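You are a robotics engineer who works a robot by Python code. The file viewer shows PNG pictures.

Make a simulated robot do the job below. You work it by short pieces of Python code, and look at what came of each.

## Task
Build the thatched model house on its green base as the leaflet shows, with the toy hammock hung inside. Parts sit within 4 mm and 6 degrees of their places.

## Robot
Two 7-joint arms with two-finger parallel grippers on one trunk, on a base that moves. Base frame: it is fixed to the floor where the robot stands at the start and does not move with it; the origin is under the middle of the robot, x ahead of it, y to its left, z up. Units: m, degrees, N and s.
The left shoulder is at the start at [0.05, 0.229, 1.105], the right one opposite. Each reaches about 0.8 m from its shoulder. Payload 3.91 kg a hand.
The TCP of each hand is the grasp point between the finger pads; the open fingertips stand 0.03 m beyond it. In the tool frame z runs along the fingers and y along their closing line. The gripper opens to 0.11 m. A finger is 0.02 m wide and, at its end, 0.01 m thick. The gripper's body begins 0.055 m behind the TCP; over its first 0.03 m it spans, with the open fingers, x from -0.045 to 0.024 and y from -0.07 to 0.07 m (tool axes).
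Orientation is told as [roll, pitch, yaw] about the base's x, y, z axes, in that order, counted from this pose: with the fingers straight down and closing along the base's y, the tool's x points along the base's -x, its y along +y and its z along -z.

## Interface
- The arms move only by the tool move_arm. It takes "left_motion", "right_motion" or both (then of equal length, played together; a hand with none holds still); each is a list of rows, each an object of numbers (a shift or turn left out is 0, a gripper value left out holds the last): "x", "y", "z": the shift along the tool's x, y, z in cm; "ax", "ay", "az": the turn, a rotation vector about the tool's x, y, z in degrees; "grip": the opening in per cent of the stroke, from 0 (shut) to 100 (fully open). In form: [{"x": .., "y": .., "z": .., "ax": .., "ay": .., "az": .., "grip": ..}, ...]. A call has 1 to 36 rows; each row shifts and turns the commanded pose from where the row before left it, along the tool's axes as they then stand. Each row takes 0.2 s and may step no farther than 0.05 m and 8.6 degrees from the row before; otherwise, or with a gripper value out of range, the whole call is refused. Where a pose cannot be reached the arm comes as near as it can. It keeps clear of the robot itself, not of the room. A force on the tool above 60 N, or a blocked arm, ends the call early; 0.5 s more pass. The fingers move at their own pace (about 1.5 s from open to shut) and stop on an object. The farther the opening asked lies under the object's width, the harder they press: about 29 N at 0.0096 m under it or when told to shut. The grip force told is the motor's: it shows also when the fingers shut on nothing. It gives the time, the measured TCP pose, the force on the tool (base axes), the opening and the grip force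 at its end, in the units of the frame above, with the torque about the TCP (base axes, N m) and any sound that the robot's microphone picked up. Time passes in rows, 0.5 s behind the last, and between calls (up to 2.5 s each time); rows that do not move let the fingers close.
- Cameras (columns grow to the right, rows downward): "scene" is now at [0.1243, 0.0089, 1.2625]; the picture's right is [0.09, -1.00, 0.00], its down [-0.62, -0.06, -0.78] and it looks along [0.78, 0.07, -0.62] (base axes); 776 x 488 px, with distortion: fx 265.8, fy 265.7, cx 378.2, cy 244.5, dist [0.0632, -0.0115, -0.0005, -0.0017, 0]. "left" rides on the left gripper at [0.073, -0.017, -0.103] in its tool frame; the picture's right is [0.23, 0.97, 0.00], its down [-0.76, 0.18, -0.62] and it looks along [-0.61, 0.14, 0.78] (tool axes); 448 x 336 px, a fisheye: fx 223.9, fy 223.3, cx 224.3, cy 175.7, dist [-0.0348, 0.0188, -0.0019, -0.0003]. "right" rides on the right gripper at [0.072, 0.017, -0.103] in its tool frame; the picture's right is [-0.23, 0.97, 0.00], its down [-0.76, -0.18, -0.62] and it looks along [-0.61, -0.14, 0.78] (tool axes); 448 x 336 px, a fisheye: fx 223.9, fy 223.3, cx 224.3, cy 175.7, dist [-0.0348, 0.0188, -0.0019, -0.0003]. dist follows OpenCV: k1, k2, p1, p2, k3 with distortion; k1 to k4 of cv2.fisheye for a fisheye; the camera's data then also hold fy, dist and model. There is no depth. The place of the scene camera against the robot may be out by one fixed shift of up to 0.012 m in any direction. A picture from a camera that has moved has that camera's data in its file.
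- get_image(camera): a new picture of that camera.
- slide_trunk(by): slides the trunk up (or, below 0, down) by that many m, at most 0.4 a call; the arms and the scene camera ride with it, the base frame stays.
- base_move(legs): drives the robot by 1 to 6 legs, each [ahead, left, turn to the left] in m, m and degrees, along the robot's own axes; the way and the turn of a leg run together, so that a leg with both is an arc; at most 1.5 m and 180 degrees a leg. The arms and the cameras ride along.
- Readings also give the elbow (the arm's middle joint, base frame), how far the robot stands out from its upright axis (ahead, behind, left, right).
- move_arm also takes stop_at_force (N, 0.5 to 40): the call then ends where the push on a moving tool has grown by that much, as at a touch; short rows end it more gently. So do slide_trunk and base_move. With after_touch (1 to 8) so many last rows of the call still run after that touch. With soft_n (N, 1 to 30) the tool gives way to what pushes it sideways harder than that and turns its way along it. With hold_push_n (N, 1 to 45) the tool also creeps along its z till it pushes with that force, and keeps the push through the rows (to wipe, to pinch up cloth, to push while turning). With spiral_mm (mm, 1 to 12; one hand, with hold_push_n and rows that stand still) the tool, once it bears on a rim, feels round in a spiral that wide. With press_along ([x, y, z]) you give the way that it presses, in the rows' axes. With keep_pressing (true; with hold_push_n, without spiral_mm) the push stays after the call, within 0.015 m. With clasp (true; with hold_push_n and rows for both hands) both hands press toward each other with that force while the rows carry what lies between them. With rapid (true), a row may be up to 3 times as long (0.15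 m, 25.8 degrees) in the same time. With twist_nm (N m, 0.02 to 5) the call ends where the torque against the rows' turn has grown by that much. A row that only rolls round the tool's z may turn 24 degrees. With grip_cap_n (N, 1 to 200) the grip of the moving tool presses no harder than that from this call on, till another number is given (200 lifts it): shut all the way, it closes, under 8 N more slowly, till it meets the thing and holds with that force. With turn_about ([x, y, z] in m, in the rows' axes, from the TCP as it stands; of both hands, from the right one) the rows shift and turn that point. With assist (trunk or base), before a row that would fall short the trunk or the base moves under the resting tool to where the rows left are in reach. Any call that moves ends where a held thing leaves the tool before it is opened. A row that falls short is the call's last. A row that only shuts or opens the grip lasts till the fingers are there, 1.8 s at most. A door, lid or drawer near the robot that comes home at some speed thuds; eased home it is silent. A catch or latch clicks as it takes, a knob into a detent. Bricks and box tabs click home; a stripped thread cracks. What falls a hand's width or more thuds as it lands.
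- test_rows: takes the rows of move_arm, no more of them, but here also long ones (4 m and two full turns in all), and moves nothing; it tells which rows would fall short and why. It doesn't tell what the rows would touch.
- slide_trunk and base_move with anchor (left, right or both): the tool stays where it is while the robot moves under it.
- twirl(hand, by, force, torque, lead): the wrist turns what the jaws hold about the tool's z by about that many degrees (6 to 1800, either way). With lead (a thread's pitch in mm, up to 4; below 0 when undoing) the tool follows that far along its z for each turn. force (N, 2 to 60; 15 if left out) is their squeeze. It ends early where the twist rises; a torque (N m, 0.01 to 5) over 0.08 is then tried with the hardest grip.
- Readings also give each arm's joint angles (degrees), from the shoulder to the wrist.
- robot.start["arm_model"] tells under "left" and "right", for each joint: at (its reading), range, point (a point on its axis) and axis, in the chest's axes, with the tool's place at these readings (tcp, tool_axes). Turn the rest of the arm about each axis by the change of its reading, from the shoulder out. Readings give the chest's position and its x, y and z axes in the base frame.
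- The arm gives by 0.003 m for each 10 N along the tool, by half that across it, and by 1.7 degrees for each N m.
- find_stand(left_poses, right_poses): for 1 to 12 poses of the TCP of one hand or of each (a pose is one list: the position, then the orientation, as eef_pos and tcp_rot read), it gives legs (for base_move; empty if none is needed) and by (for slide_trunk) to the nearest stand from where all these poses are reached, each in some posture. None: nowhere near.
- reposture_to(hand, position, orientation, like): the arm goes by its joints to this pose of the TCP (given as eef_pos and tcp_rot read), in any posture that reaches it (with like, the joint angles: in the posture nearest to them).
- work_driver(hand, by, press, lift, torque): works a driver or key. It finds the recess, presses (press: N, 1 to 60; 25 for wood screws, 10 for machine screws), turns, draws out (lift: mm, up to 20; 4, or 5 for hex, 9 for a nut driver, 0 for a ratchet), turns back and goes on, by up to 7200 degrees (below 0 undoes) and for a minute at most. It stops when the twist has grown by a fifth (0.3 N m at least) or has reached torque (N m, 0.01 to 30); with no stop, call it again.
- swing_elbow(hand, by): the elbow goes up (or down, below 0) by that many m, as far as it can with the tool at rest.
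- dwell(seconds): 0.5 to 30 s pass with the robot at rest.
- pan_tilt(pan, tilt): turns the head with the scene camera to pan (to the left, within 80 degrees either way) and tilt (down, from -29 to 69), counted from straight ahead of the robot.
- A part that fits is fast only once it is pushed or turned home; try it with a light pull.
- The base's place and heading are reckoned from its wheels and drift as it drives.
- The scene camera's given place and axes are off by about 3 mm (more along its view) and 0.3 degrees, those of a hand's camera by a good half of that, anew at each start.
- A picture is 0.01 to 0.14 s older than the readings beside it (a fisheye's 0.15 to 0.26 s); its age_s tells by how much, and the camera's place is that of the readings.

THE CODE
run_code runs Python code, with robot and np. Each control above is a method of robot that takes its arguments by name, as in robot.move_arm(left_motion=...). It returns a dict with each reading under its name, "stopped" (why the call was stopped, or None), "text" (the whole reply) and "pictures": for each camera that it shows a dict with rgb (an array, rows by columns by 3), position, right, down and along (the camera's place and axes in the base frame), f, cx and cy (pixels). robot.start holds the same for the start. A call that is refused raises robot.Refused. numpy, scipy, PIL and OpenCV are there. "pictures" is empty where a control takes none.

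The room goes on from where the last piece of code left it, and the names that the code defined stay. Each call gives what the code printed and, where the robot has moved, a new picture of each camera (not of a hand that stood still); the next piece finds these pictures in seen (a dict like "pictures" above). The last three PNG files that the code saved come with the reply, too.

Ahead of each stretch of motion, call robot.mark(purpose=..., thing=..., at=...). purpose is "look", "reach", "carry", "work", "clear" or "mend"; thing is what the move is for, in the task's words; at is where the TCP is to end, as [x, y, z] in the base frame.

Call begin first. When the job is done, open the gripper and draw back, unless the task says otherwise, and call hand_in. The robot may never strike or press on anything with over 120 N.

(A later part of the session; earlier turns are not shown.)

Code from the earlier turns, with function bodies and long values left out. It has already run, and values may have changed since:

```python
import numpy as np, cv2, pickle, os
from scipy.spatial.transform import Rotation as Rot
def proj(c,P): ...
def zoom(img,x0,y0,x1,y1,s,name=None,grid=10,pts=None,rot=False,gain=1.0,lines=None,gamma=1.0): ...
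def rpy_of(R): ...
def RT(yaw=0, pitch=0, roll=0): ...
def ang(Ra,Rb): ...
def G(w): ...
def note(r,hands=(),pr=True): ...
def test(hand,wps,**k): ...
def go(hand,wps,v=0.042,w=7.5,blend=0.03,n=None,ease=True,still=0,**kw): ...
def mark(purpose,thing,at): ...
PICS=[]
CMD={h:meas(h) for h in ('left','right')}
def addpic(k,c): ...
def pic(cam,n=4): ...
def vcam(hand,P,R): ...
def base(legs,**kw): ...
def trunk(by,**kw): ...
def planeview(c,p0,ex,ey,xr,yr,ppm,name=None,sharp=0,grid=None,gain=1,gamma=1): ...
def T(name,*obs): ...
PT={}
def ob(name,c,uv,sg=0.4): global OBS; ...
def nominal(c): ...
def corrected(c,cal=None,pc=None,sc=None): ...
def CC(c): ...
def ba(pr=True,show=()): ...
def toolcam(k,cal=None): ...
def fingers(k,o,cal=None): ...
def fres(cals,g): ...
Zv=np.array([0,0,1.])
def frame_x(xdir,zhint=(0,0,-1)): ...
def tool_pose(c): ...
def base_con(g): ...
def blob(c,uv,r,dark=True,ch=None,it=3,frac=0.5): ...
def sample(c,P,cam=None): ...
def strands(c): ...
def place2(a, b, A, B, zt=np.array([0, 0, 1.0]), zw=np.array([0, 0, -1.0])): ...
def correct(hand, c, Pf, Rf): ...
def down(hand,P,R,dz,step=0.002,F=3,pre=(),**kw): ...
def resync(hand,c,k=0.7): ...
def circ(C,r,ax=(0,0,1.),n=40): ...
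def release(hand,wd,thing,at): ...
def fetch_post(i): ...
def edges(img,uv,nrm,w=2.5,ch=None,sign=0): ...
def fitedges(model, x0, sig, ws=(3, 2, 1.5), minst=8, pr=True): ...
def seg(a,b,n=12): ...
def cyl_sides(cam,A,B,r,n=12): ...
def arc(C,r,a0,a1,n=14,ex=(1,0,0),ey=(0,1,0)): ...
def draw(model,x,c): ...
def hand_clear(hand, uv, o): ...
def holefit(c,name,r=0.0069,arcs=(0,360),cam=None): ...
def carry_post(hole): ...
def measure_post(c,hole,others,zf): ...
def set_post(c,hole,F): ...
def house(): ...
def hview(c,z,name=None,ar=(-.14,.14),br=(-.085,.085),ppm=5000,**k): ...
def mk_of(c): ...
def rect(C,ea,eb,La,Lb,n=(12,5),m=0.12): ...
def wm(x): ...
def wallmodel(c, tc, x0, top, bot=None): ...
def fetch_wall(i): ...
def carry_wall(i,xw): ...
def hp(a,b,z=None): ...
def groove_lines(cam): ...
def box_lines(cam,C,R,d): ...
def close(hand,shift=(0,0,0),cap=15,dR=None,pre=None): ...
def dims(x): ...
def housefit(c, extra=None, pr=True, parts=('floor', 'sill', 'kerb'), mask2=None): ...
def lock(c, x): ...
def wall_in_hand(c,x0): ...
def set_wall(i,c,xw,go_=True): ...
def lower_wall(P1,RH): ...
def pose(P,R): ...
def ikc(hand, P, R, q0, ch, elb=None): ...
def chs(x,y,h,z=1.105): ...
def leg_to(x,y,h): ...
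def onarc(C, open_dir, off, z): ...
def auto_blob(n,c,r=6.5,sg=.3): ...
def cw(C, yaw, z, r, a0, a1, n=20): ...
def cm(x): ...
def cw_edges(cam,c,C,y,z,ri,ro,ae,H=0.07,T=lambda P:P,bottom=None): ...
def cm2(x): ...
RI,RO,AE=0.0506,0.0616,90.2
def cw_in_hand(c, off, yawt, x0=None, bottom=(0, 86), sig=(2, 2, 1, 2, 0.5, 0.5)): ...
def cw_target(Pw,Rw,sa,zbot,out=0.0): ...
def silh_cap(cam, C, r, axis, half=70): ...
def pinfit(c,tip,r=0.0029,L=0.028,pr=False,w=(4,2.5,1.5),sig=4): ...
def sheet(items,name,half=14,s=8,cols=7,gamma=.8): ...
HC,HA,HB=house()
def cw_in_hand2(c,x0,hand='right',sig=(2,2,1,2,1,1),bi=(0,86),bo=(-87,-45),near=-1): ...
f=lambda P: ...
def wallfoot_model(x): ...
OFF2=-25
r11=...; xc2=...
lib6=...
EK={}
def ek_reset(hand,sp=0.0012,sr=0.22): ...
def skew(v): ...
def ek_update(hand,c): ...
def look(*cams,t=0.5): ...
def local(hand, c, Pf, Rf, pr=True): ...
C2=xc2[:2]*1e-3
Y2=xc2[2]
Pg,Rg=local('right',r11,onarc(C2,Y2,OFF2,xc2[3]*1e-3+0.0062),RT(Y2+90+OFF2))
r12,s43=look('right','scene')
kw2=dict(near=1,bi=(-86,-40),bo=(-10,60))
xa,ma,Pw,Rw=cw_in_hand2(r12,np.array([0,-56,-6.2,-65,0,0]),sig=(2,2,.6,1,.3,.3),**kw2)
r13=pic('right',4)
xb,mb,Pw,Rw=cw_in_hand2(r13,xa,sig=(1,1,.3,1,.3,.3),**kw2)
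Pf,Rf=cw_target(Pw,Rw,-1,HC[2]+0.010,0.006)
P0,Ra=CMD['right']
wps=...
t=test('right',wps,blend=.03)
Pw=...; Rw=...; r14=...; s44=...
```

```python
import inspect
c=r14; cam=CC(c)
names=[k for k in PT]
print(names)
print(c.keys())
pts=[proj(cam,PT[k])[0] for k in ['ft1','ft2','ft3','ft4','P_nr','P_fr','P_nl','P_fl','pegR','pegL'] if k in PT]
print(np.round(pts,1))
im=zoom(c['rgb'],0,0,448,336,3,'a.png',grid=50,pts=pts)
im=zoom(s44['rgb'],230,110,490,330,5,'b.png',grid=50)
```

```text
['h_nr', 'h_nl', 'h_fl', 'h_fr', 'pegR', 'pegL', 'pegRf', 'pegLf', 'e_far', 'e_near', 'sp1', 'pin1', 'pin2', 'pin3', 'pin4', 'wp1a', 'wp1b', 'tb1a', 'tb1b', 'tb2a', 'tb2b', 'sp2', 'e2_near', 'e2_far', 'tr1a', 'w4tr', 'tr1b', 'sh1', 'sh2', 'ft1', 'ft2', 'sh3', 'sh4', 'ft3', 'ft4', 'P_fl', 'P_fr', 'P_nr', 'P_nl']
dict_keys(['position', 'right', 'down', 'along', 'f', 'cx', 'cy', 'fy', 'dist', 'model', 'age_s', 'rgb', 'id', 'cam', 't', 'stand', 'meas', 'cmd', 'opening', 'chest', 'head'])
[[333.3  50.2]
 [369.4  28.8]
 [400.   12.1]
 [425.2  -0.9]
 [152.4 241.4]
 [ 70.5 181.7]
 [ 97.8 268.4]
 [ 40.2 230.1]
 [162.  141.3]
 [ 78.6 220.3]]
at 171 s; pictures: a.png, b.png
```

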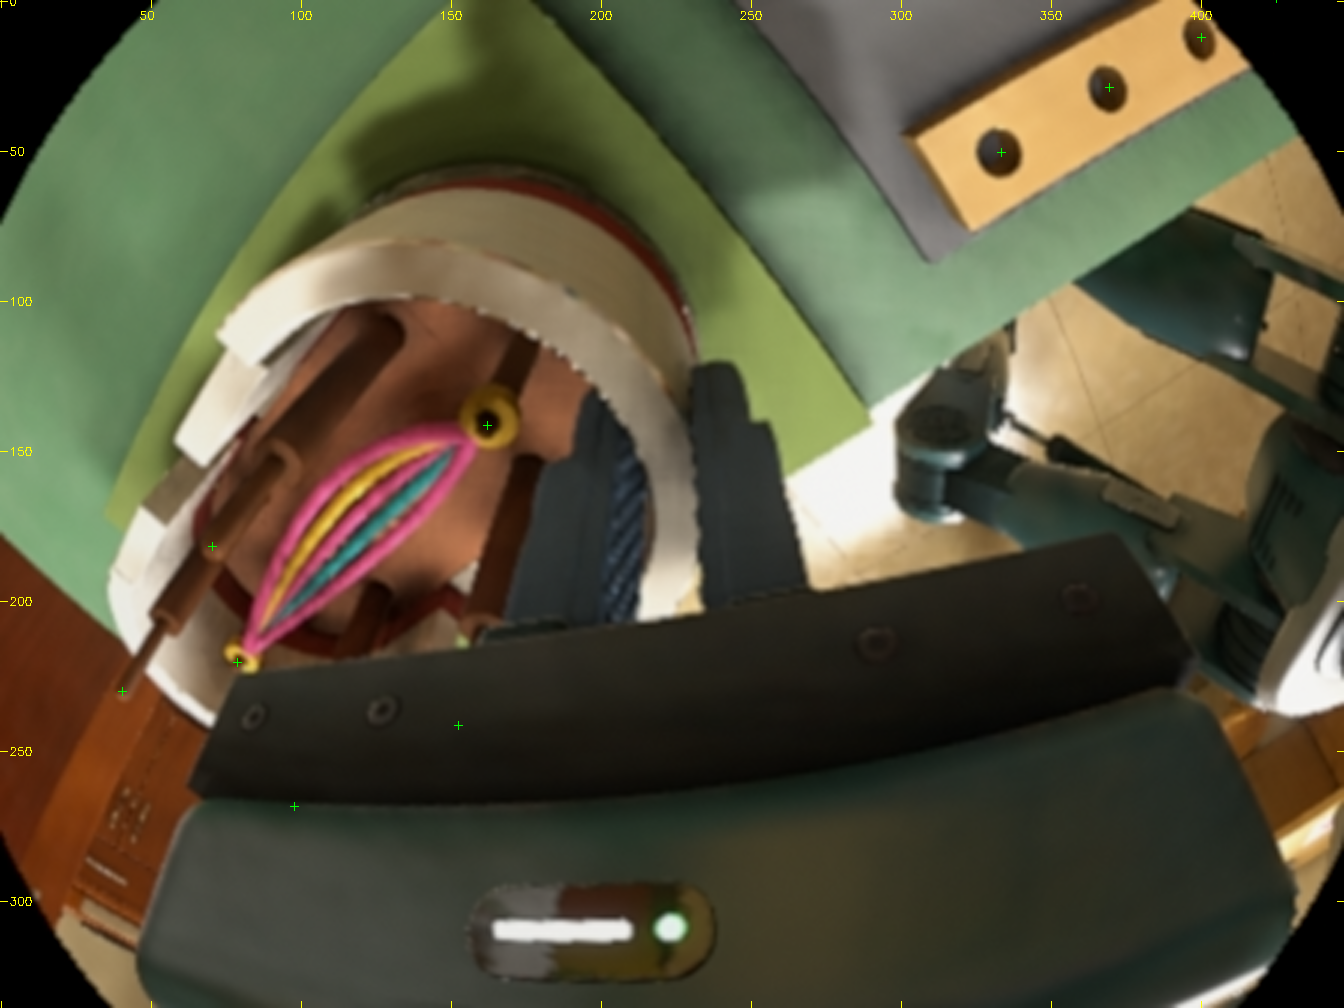

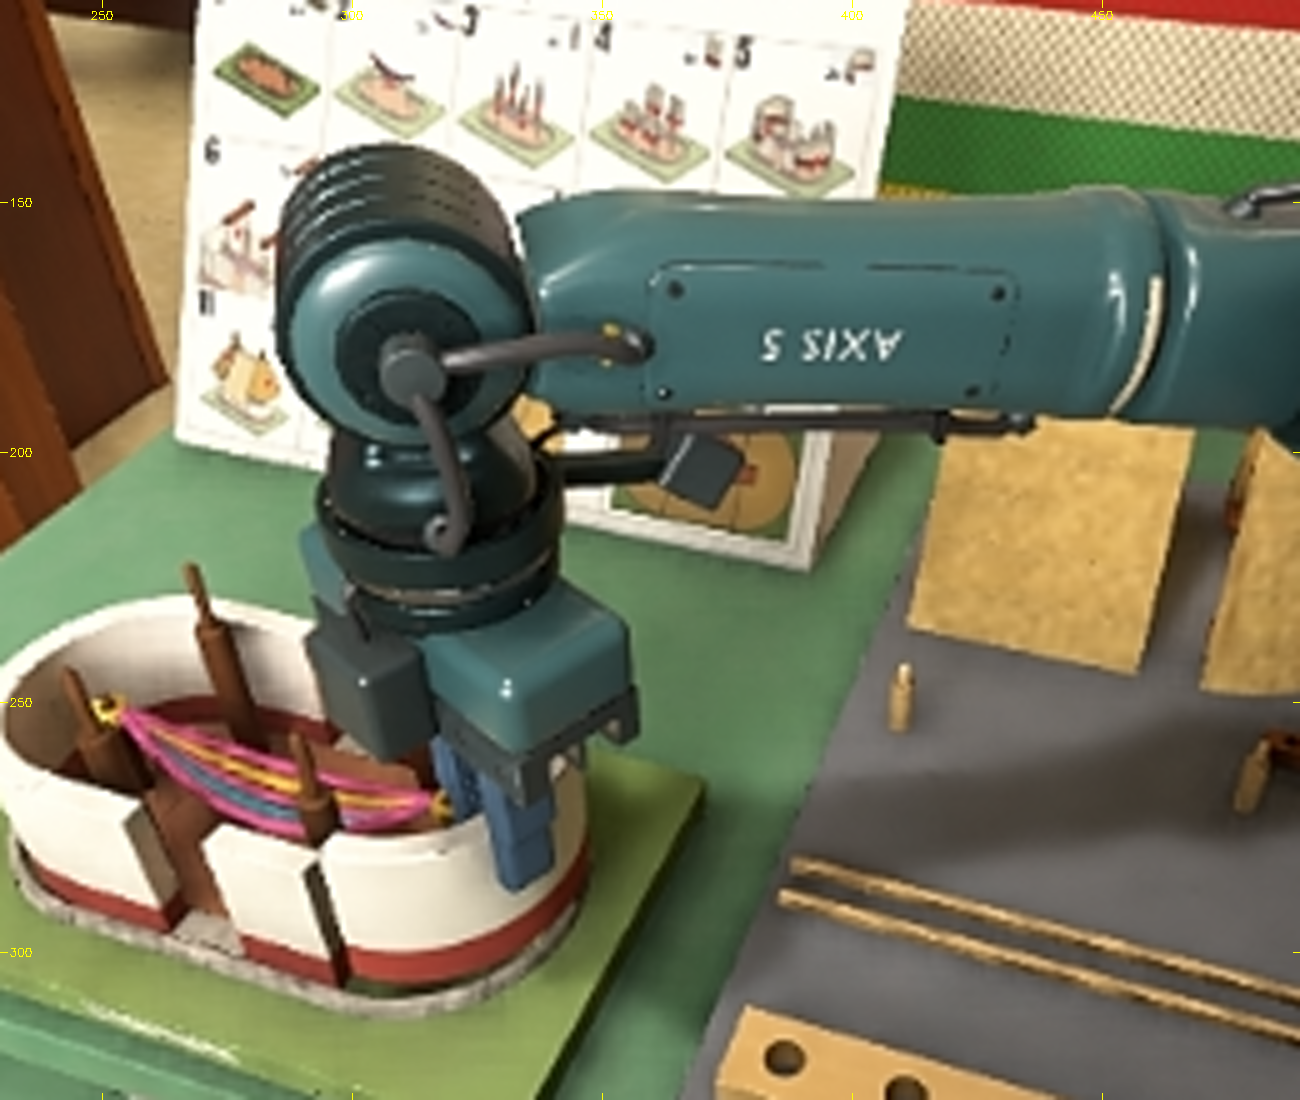

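```python
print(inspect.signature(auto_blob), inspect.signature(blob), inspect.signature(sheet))
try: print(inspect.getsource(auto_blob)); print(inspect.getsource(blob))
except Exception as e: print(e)
z=zoom(c['rgb'],140,120,185,165,16,'a.png',grid=5,pts=pts,gamma=0.7)
z=zoom(c['rgb'],30,140,110,240,10,'b.png',grid=5,pts=pts,gamma=0.7)
z=zoom(c['rgb'],315,0,415,65,12,'c.png',grid=5,pts=pts,gamma=0.7)
```

```text
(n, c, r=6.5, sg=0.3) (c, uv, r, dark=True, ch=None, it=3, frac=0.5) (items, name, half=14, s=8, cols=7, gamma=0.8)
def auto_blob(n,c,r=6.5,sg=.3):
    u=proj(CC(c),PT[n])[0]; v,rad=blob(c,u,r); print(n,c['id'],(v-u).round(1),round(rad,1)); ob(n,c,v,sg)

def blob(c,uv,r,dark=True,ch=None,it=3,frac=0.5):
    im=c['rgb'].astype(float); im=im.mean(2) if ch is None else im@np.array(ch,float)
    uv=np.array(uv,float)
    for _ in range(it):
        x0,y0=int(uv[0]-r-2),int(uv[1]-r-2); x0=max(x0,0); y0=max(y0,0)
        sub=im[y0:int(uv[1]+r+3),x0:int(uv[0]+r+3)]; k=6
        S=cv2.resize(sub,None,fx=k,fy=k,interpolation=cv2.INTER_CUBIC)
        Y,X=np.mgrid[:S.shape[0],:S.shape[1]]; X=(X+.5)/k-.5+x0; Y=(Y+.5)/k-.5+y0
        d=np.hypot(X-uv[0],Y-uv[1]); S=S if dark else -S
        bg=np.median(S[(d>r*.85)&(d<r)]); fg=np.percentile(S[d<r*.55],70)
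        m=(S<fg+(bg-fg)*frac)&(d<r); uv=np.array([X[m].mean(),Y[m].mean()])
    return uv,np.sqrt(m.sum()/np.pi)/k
at 171 s; pictures: a.png, b.png, c.png
```

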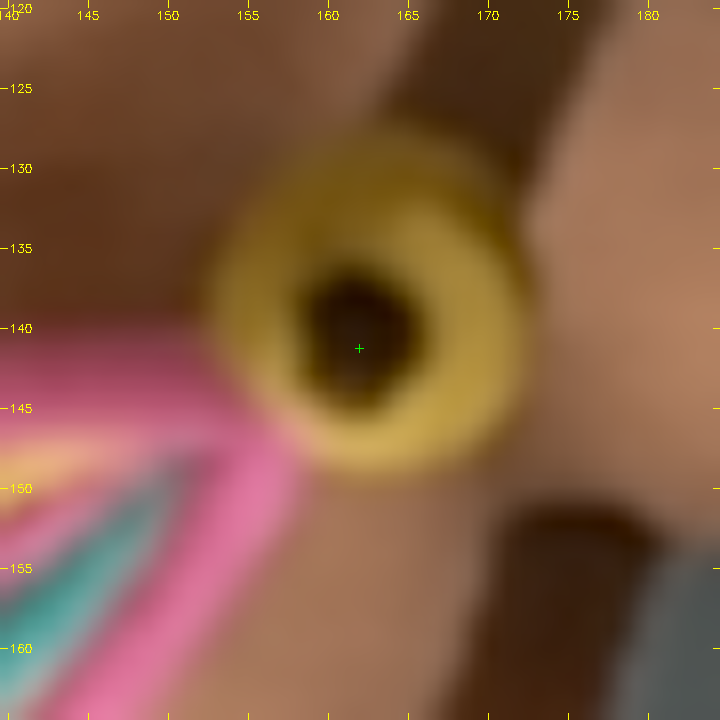

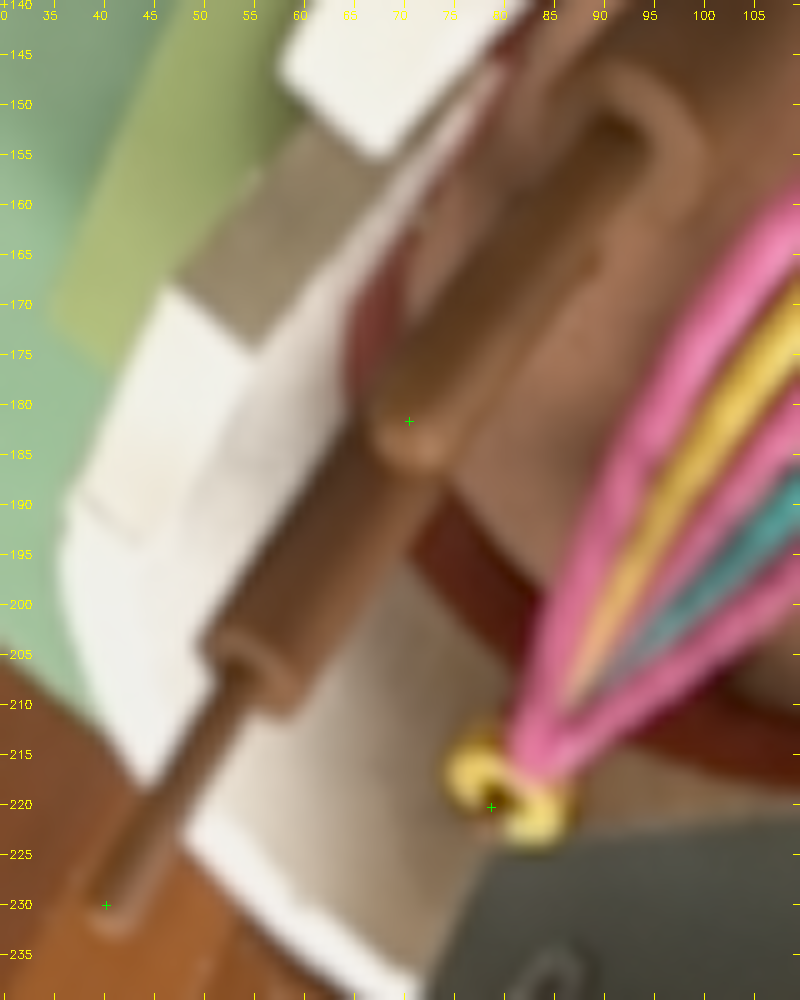

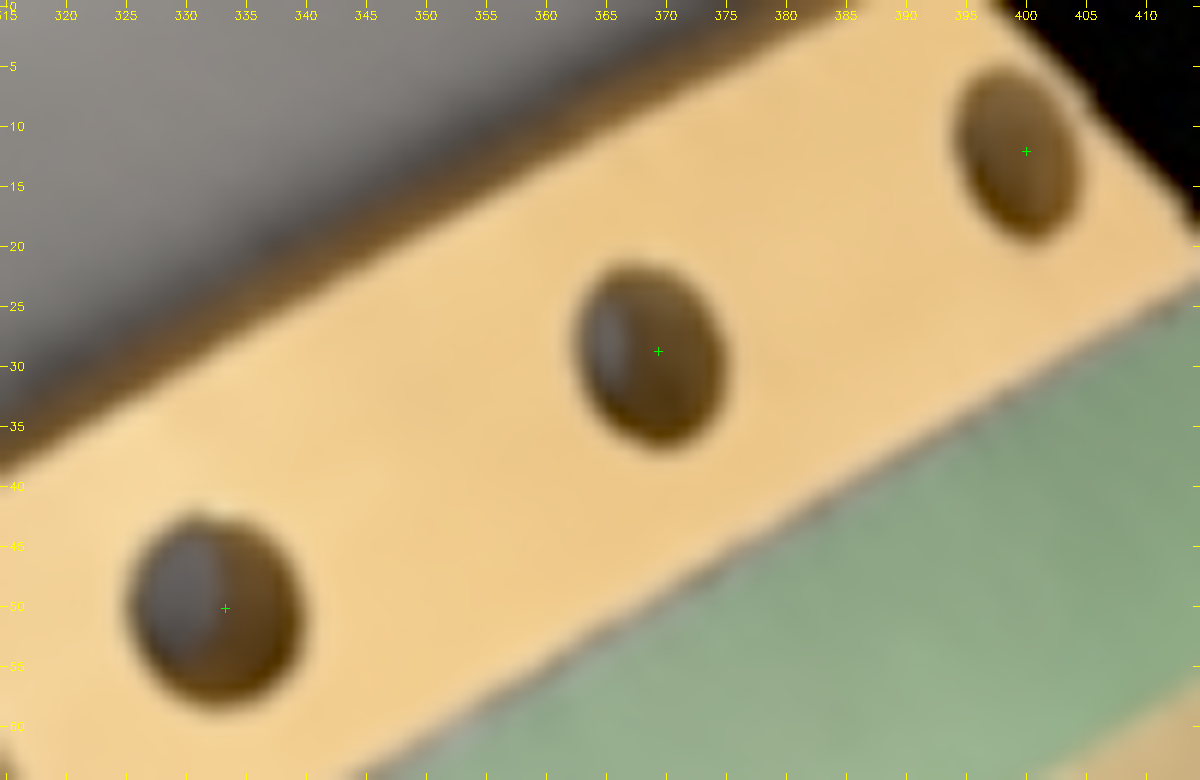

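```python
auto_blob('ft1',c,r=10); auto_blob('ft2',c,r=10)
ob('ft3',c,(399.3,12.3),.5)
ob('pegR',c,(161.8,141.3),.7)
ob('P_fr',c,(71.2,182.6),1.0); ob('P_fl',c,(41.0,230.3),1.0)
ba(show=())
HC,HA,HB=house(); HY=np.degrees(np.arctan2(HA[1],HA[0])); print(HC,HY)
Pf,Rf=cw_target(Pw,Rw,-1,HC[2],0.0002)
Ps,Rs=tool_pose(c); print('seen',Ps,rpy_of(Rs)); print('target',Pf,rpy_of(Rf))
print(local('right',c,Pf,Rf))
# overlay of wall model now and at its place
cam=CC(c)
L=[proj(cam,arc(hp(-.06,0,0.89),r,-90,90,30,-HA,HB)) for r in (0.0505,0.0615)]+[proj(cam,arc(hp(-.06,0),r,-90,90,30,-HA,HB)) for r in (0.0625,0.0685)]
L+=[proj(cam,seg(hp(-.06,b,0.89),hp(-.0165,b,0.89))) for b in (.0505,.0615)]
zoom(c['rgb'],40,40,260,200,6,'a.png',grid=50,lines=L);
```

```text
ft1 93 [-0.7  0.5] 7.8
ft2 93 [-0.6  0.6] 7.0
scene [-0.68  0.26 -0.77  0.26 -0.07 -0.06] +- [0.79 0.8  1.15 0.1  0.07 0.07]
left [-4.13  0.88  3.76 -0.14  0.06 -0.09] +- [0.42 0.24 0.87 0.08 0.08 0.06]
right [-2.21  0.01 -0.24 -0.26  0.21  0.11] +- [0.48 0.36 0.85 0.09 0.08 0.08]
stands {0: [1.82, -1.22, 0.38], 1: [0.57, -0.05, 0.39], 2: [-1.2, -0.23, 0.23], 3: [0.0, 0.0, 0.0]}
e2_far [ 0.7669 -0.0148  0.8549] +- [0.9 0.9 1.6] [(11, [0.2, -0.1]), (10, [-1.7, -1.3]), (12, [-0.0, 0.0])]
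[0.5508 0.3813 0.825 ] 92.06904071447883
seen [0.5324 0.2628 0.9105] [ -0.294    0.0683 156.865 ]
target [0.5315 0.2701 0.9016] [ -0.1812  -0.0137 156.6539]
move by [-0.8  7.3 -8.9] turn [-0.07  0.12 -0.21]
(array([0.5311, 0.271 , 0.9019]), array([[ 0.9177, -0.3974,  0.0003],
       [-0.3974, -0.9177,  0.0013],
       [-0.0002, -0.0014, -1.    ]]))
at 171 s; pictures: a.png
```

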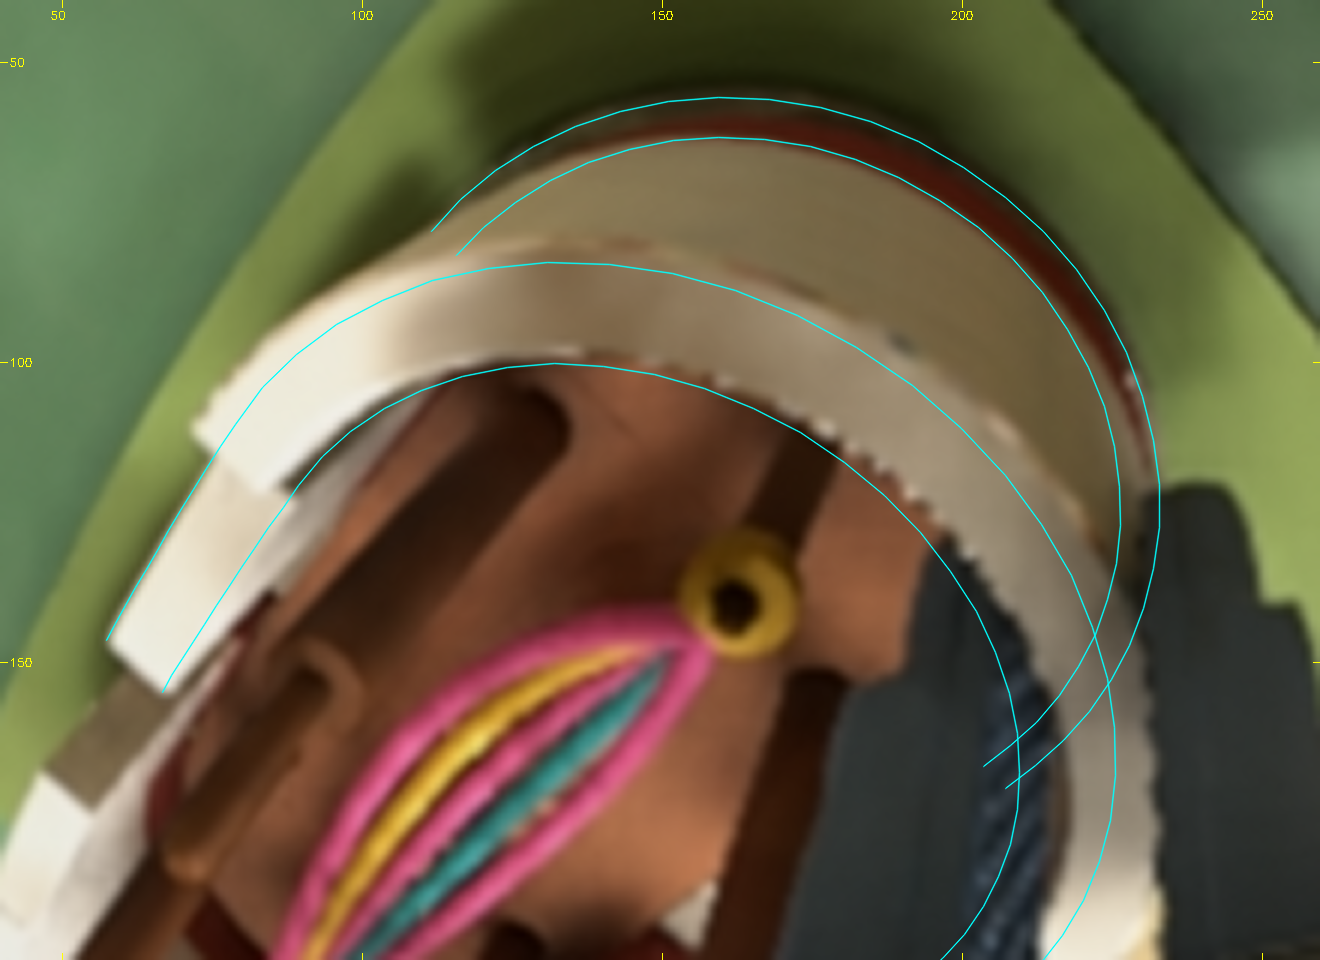

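```python
P,R=local('right',c,Pf,Rf)
mark('carry','round wall',P-0.005*Zv)
r=down('right',P+0.003*Zv,R,0.014,step=0.003,F=4,pre=[(P+0.006*Zv-0.0025*HA,R,None),(P+0.003*Zv,R,None)])
r15,s45=look('right','scene')
zoom(r15['rgb'],0,0,448,336,3,'a.png',grid=50); zoom(s45['rgb'],220,210,400,330,7,'b.png',grid=50);
```

```text
move by [-0.8  7.3 -8.9] turn [-0.07  0.12 -0.21]
t=172.7 right pos [0.5317 0.2699 0.8953] rot [-0.2, 0.3, 156.5] d(mm) [0. 0. 0.] da 0.0 F [1.0, -0.2, 0.1] T [-0.03, 0.01, -0.01] open 0.0128 gf 17.9 q [76.5, 46.7, -77.6, 113.1, -97.8, 96.0, 148.6] pic 93
STOPPED stopped in row 7 (right hand): the force on the tool changed by as much as was asked; the commanded pose now lies on the row's line, as far along as the tool got
  | right joints allow a turn about the tool's z of: [20.0, -320.0] | stops so far: 1 | stopped in row 7 (right hand): the force on the tool changed by as much as was asked; the commanded pose now lies on the row's line, as far along as the tool got
t=173.2 right pos [0.5317 0.2699 0.8953] rot [-0.2, 0.3, 156.5] d(mm) [ 0.6 -1.1  0. ] da 0.3 F [0.8, 0.1, -0.3] T [-0.01, -0.03, -0.01] open 0.0128 gf 17.8 q [76.5, 46.7, -77.6, 113.1, -97.8, 96.0, 148.6] pic 93
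  | stops so far: 1
at 173 s; pictures: scene, right, a.png, b.png
```

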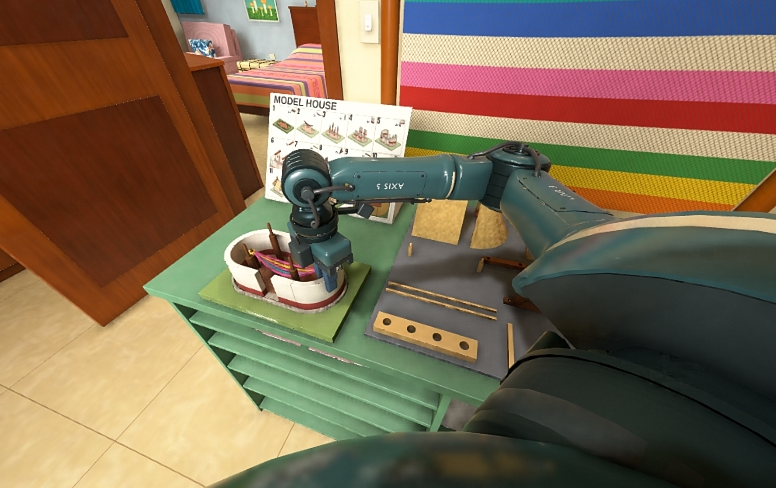

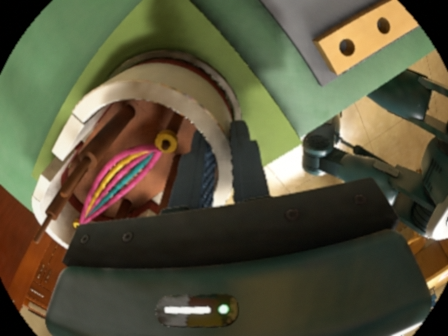

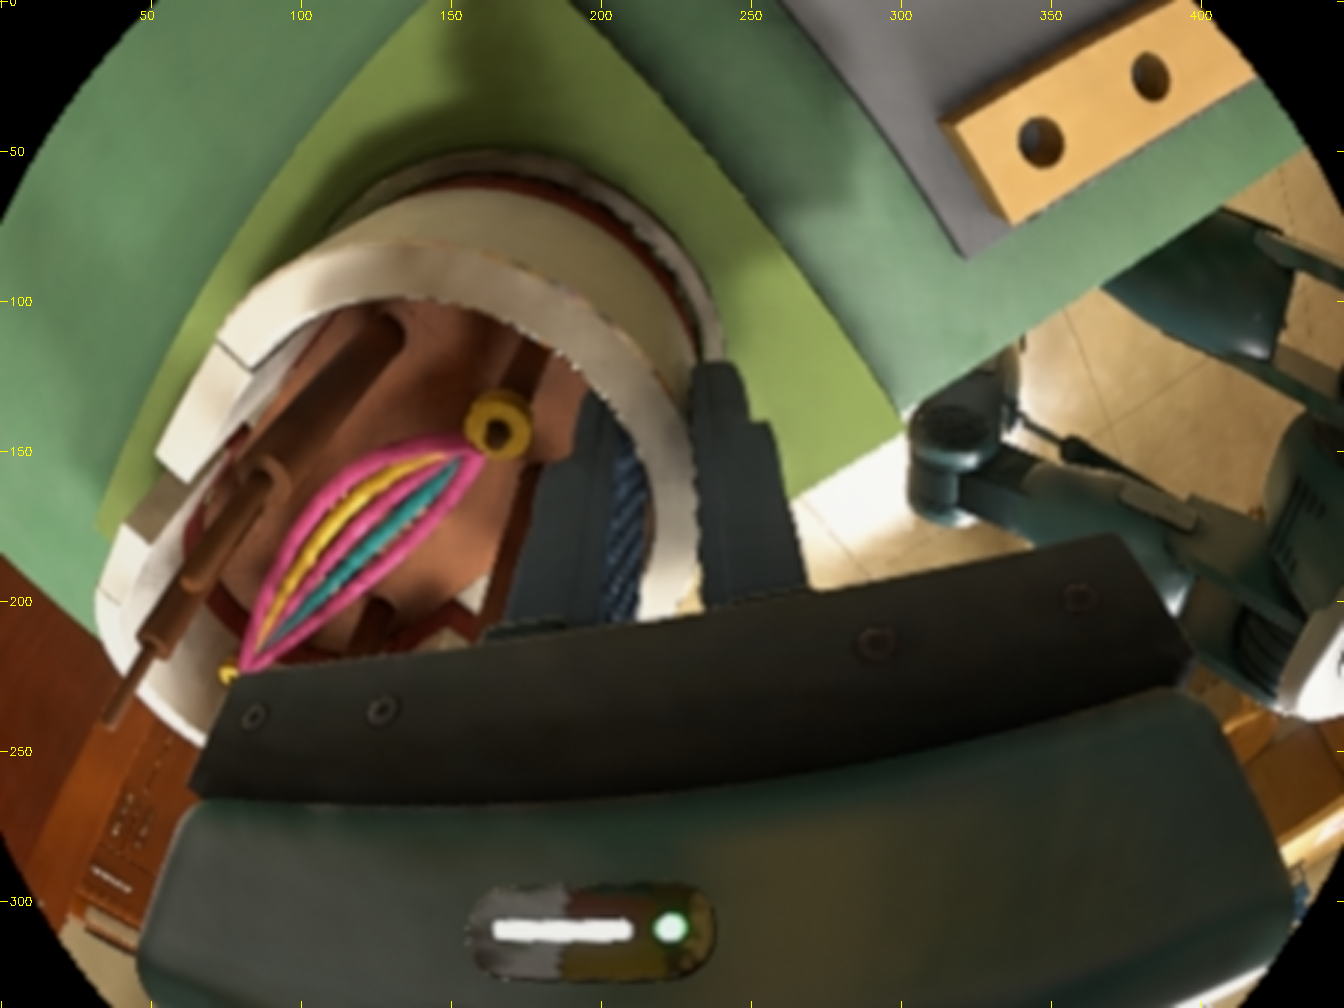

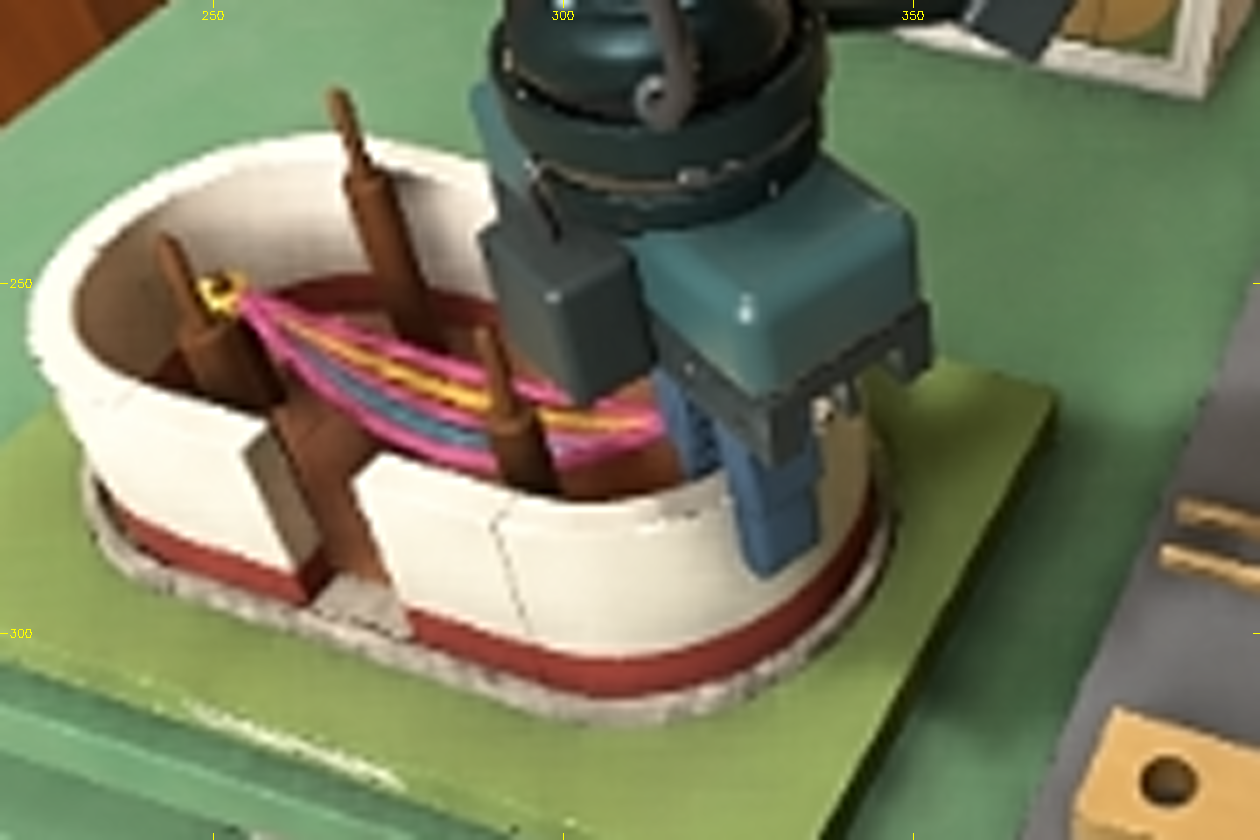

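```python
for i,cc in (PICS.items() if isinstance(PICS,dict) else enumerate(PICS)):
    if cc['cam']=='right': print(i,cc['stand'],round(cc['t'],1),np.round(cc['position'],3),np.round(cc['along'],2), end=' | ')
print()
for i,cc in (PICS.items() if isinstance(PICS,dict) else enumerate(PICS)):
    if cc['cam']=='scene': print(i,cc['stand'],round(cc['t'],1),np.round(cc['position'],3),np.round(cc['head'],0), end=' | ')
for n in ['r5','r6','r11']: print(n, globals()[n]['id'])
for k in ['wp1a','wp1b','tb1a','tb1b','tb2a','tb2b','sp2','tr1a','tr1b']: print(k,PT[k])
```

```text
1 0 0.0 [ 0.254 -0.114  1.246] [ 0.61 -0.14 -0.78] | 5 1 1.6 [ 0.353 -0.114  1.245] [ 0.61 -0.14 -0.78] | 70 1 123.2 [ 0.352 -0.113  1.246] [ 0.61 -0.14 -0.78] | 73 2 134.7 [0.452 0.081 1.246] [ 0.55  0.29 -0.78] | 75 3 136.9 [0.393 0.162 1.246] [ 0.43  0.46 -0.78] | 77 3 141.8 [ 0.842 -0.246  1.047] [ 0.53 -0.31 -0.79] | 79 3 143.4 [ 0.84  -0.244  0.988] [ 0.54 -0.31 -0.78] | 81 3 144.6 [ 0.84  -0.244  0.988] [ 0.54 -0.31 -0.78] | 82 3 151.3 [0.627 0.459 1.078] [-0.53  0.32 -0.78] | 84 3 153.2 [0.63  0.46  1.011] [-0.54  0.31 -0.78] | 86 3 155.6 [0.631 0.456 0.997] [-0.54  0.31 -0.78] | 88 3 162.5 [ 0.968 -0.408  1.038] [-0.51  0.36 -0.78] | 90 3 164.1 [ 0.964 -0.405  0.988] [-0.51  0.35 -0.79] | 92 3 165.3 [ 0.964 -0.405  0.988] [-0.5   0.36 -0.79] | 93 3 170.7 [0.592 0.218 1.013] [-0.5   0.37 -0.78] | 95 3 173.2 [0.59  0.226 0.998] [-0.5   0.37 -0.78] | 
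0 0 0.0 [0.124 0.009 1.262] [ 5. 38.] | 3 1 1.6 [0.223 0.009 1.262] [ 5. 38.] | 7 1 4.4 [0.224 0.009 1.263] [ 5. 38.] | 11 1 11.8 [0.224 0.009 1.263] [ 5. 38.] | 13 1 14.1 [0.224 0.009 1.263] [ 5. 38.] | 15 1 15.7 [0.224 0.009 1.263] [ 5. 38.] | 17 1 18.4 [0.224 0.009 1.263] [ 5. 38.] | 19 1 20.1 [0.224 0.009 1.261] [ 5. 38.] | 21 1 22.9 [0.224 0.009 1.261] [ 5. 38.] | 23 1 25.6 [0.224 0.009 1.262] [ 5. 38.] | 25 1 25.6 [0.224 0.009 1.262] [ 5. 38.] | 27 1 26.1 [0.224 0.009 1.262] [ 5. 38.] | 29 1 27.9 [0.224 0.009 1.262] [ 5. 38.] | 31 1 32.7 [0.224 0.009 1.259] [ 5. 38.] | 33 1 36.4 [0.224 0.009 1.259] [ 5. 38.] | 37 1 44.8 [0.224 0.009 1.259] [ 5. 38.] | 39 1 49.6 [0.224 0.009 1.262] [ 5. 38.] | 41 1 56.4 [0.224 0.009 1.261] [ 5. 38.] | 43 1 61.2 [0.224 0.009 1.262] [ 5. 38.] | 45 1 63.3 [0.224 0.009 1.262] [ 5. 38.] | 47 1 69.9 [0.224 0.009 1.263] [ 5. 38.] | 49 1 74.8 [0.224 0.009 1.261] [ 5. 38.] | 51 1 81.3 [0.224 0.009 1.261] [ 5. 38.] | 53 1 85.5 [0.224 0.009 1.262] [ 5. 38.] | 55 1 88.2 [0.224 0.009 1.262] [ 5. 38.] | 57 1 92.3 [0.224 0.009 1.256] [ 5. 38.] | 59 1 97.8 [0.224 0.009 1.262] [ 5. 38.] | 61 1 103.9 [0.224 0.009 1.267] [ 5. 38.] | 63 1 109.0 [0.224 0.009 1.267] [ 5. 38.] | 65 1 115.3 [0.224 0.009 1.267] [ 5. 38.] | 67 1 120.7 [0.224 0.009 1.271] [ 5. 38.] | 69 1 123.2 [0.224 0.009 1.27 ] [ 5. 38.] | 72 1 126.1 [0.224 0.009 1.262] [ 5. 38.] | 74 2 134.7 [0.298 0.025 1.257] [-38.  42.] | 76 3 136.9 [0.269 0.059 1.257] [-38.  42.] | 78 3 141.8 [0.269 0.059 1.256] [-38.  42.] | 80 3 143.4 [0.269 0.059 1.256] [-38.  42.] | 83 3 151.3 [0.269 0.059 1.258] [-38.  42.] | 85 3 153.2 [0.269 0.059 1.258] [-38.  42.] | 87 3 155.6 [0.269 0.059 1.258] [-38.  42.] | 89 3 162.5 [0.269 0.059 1.26 ] [-38.  42.] | 91 3 164.1 [0.269 0.059 1.26 ] [-38.  42.] | 94 3 170.7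 [0.269 0.059 1.258] [-38.  42.] | 96 3 173.2 [0.269 0.059 1.258] [-38.  42.] | r5 77
r6 79
r11 88
wp1a [ 0.5081 -0.1989  0.8105]
wp1b [ 0.5126 -0.2944  0.8105]
tb1a [ 0.495  -0.3335  0.8108]
tb1b [ 0.5069 -0.4     0.8108]
tb2a [ 0.7764 -0.007   0.8182]
tb2b [ 0.7826 -0.0749  0.8182]
sp2 [0.7358 0.0075 0.846 ]
tr1a [ 0.6702 -0.0571  0.8159]
tr1b [ 0.6742 -0.1254  0.8158]
at 173 s; pictures: none, as the robot has not moved
```

```python
zoom(PICS[77]['rgb'],0,0,448,336,3,'a.png',grid=50)
zoom(PICS[88]['rgb'],0,0,448,336,3,'b.png',grid=50)
zoom(PICS[72]['rgb'],380,200,720,420,4,'c.png',grid=50);
```

```text
at 173 s; pictures: a.png, b.png, c.png
```

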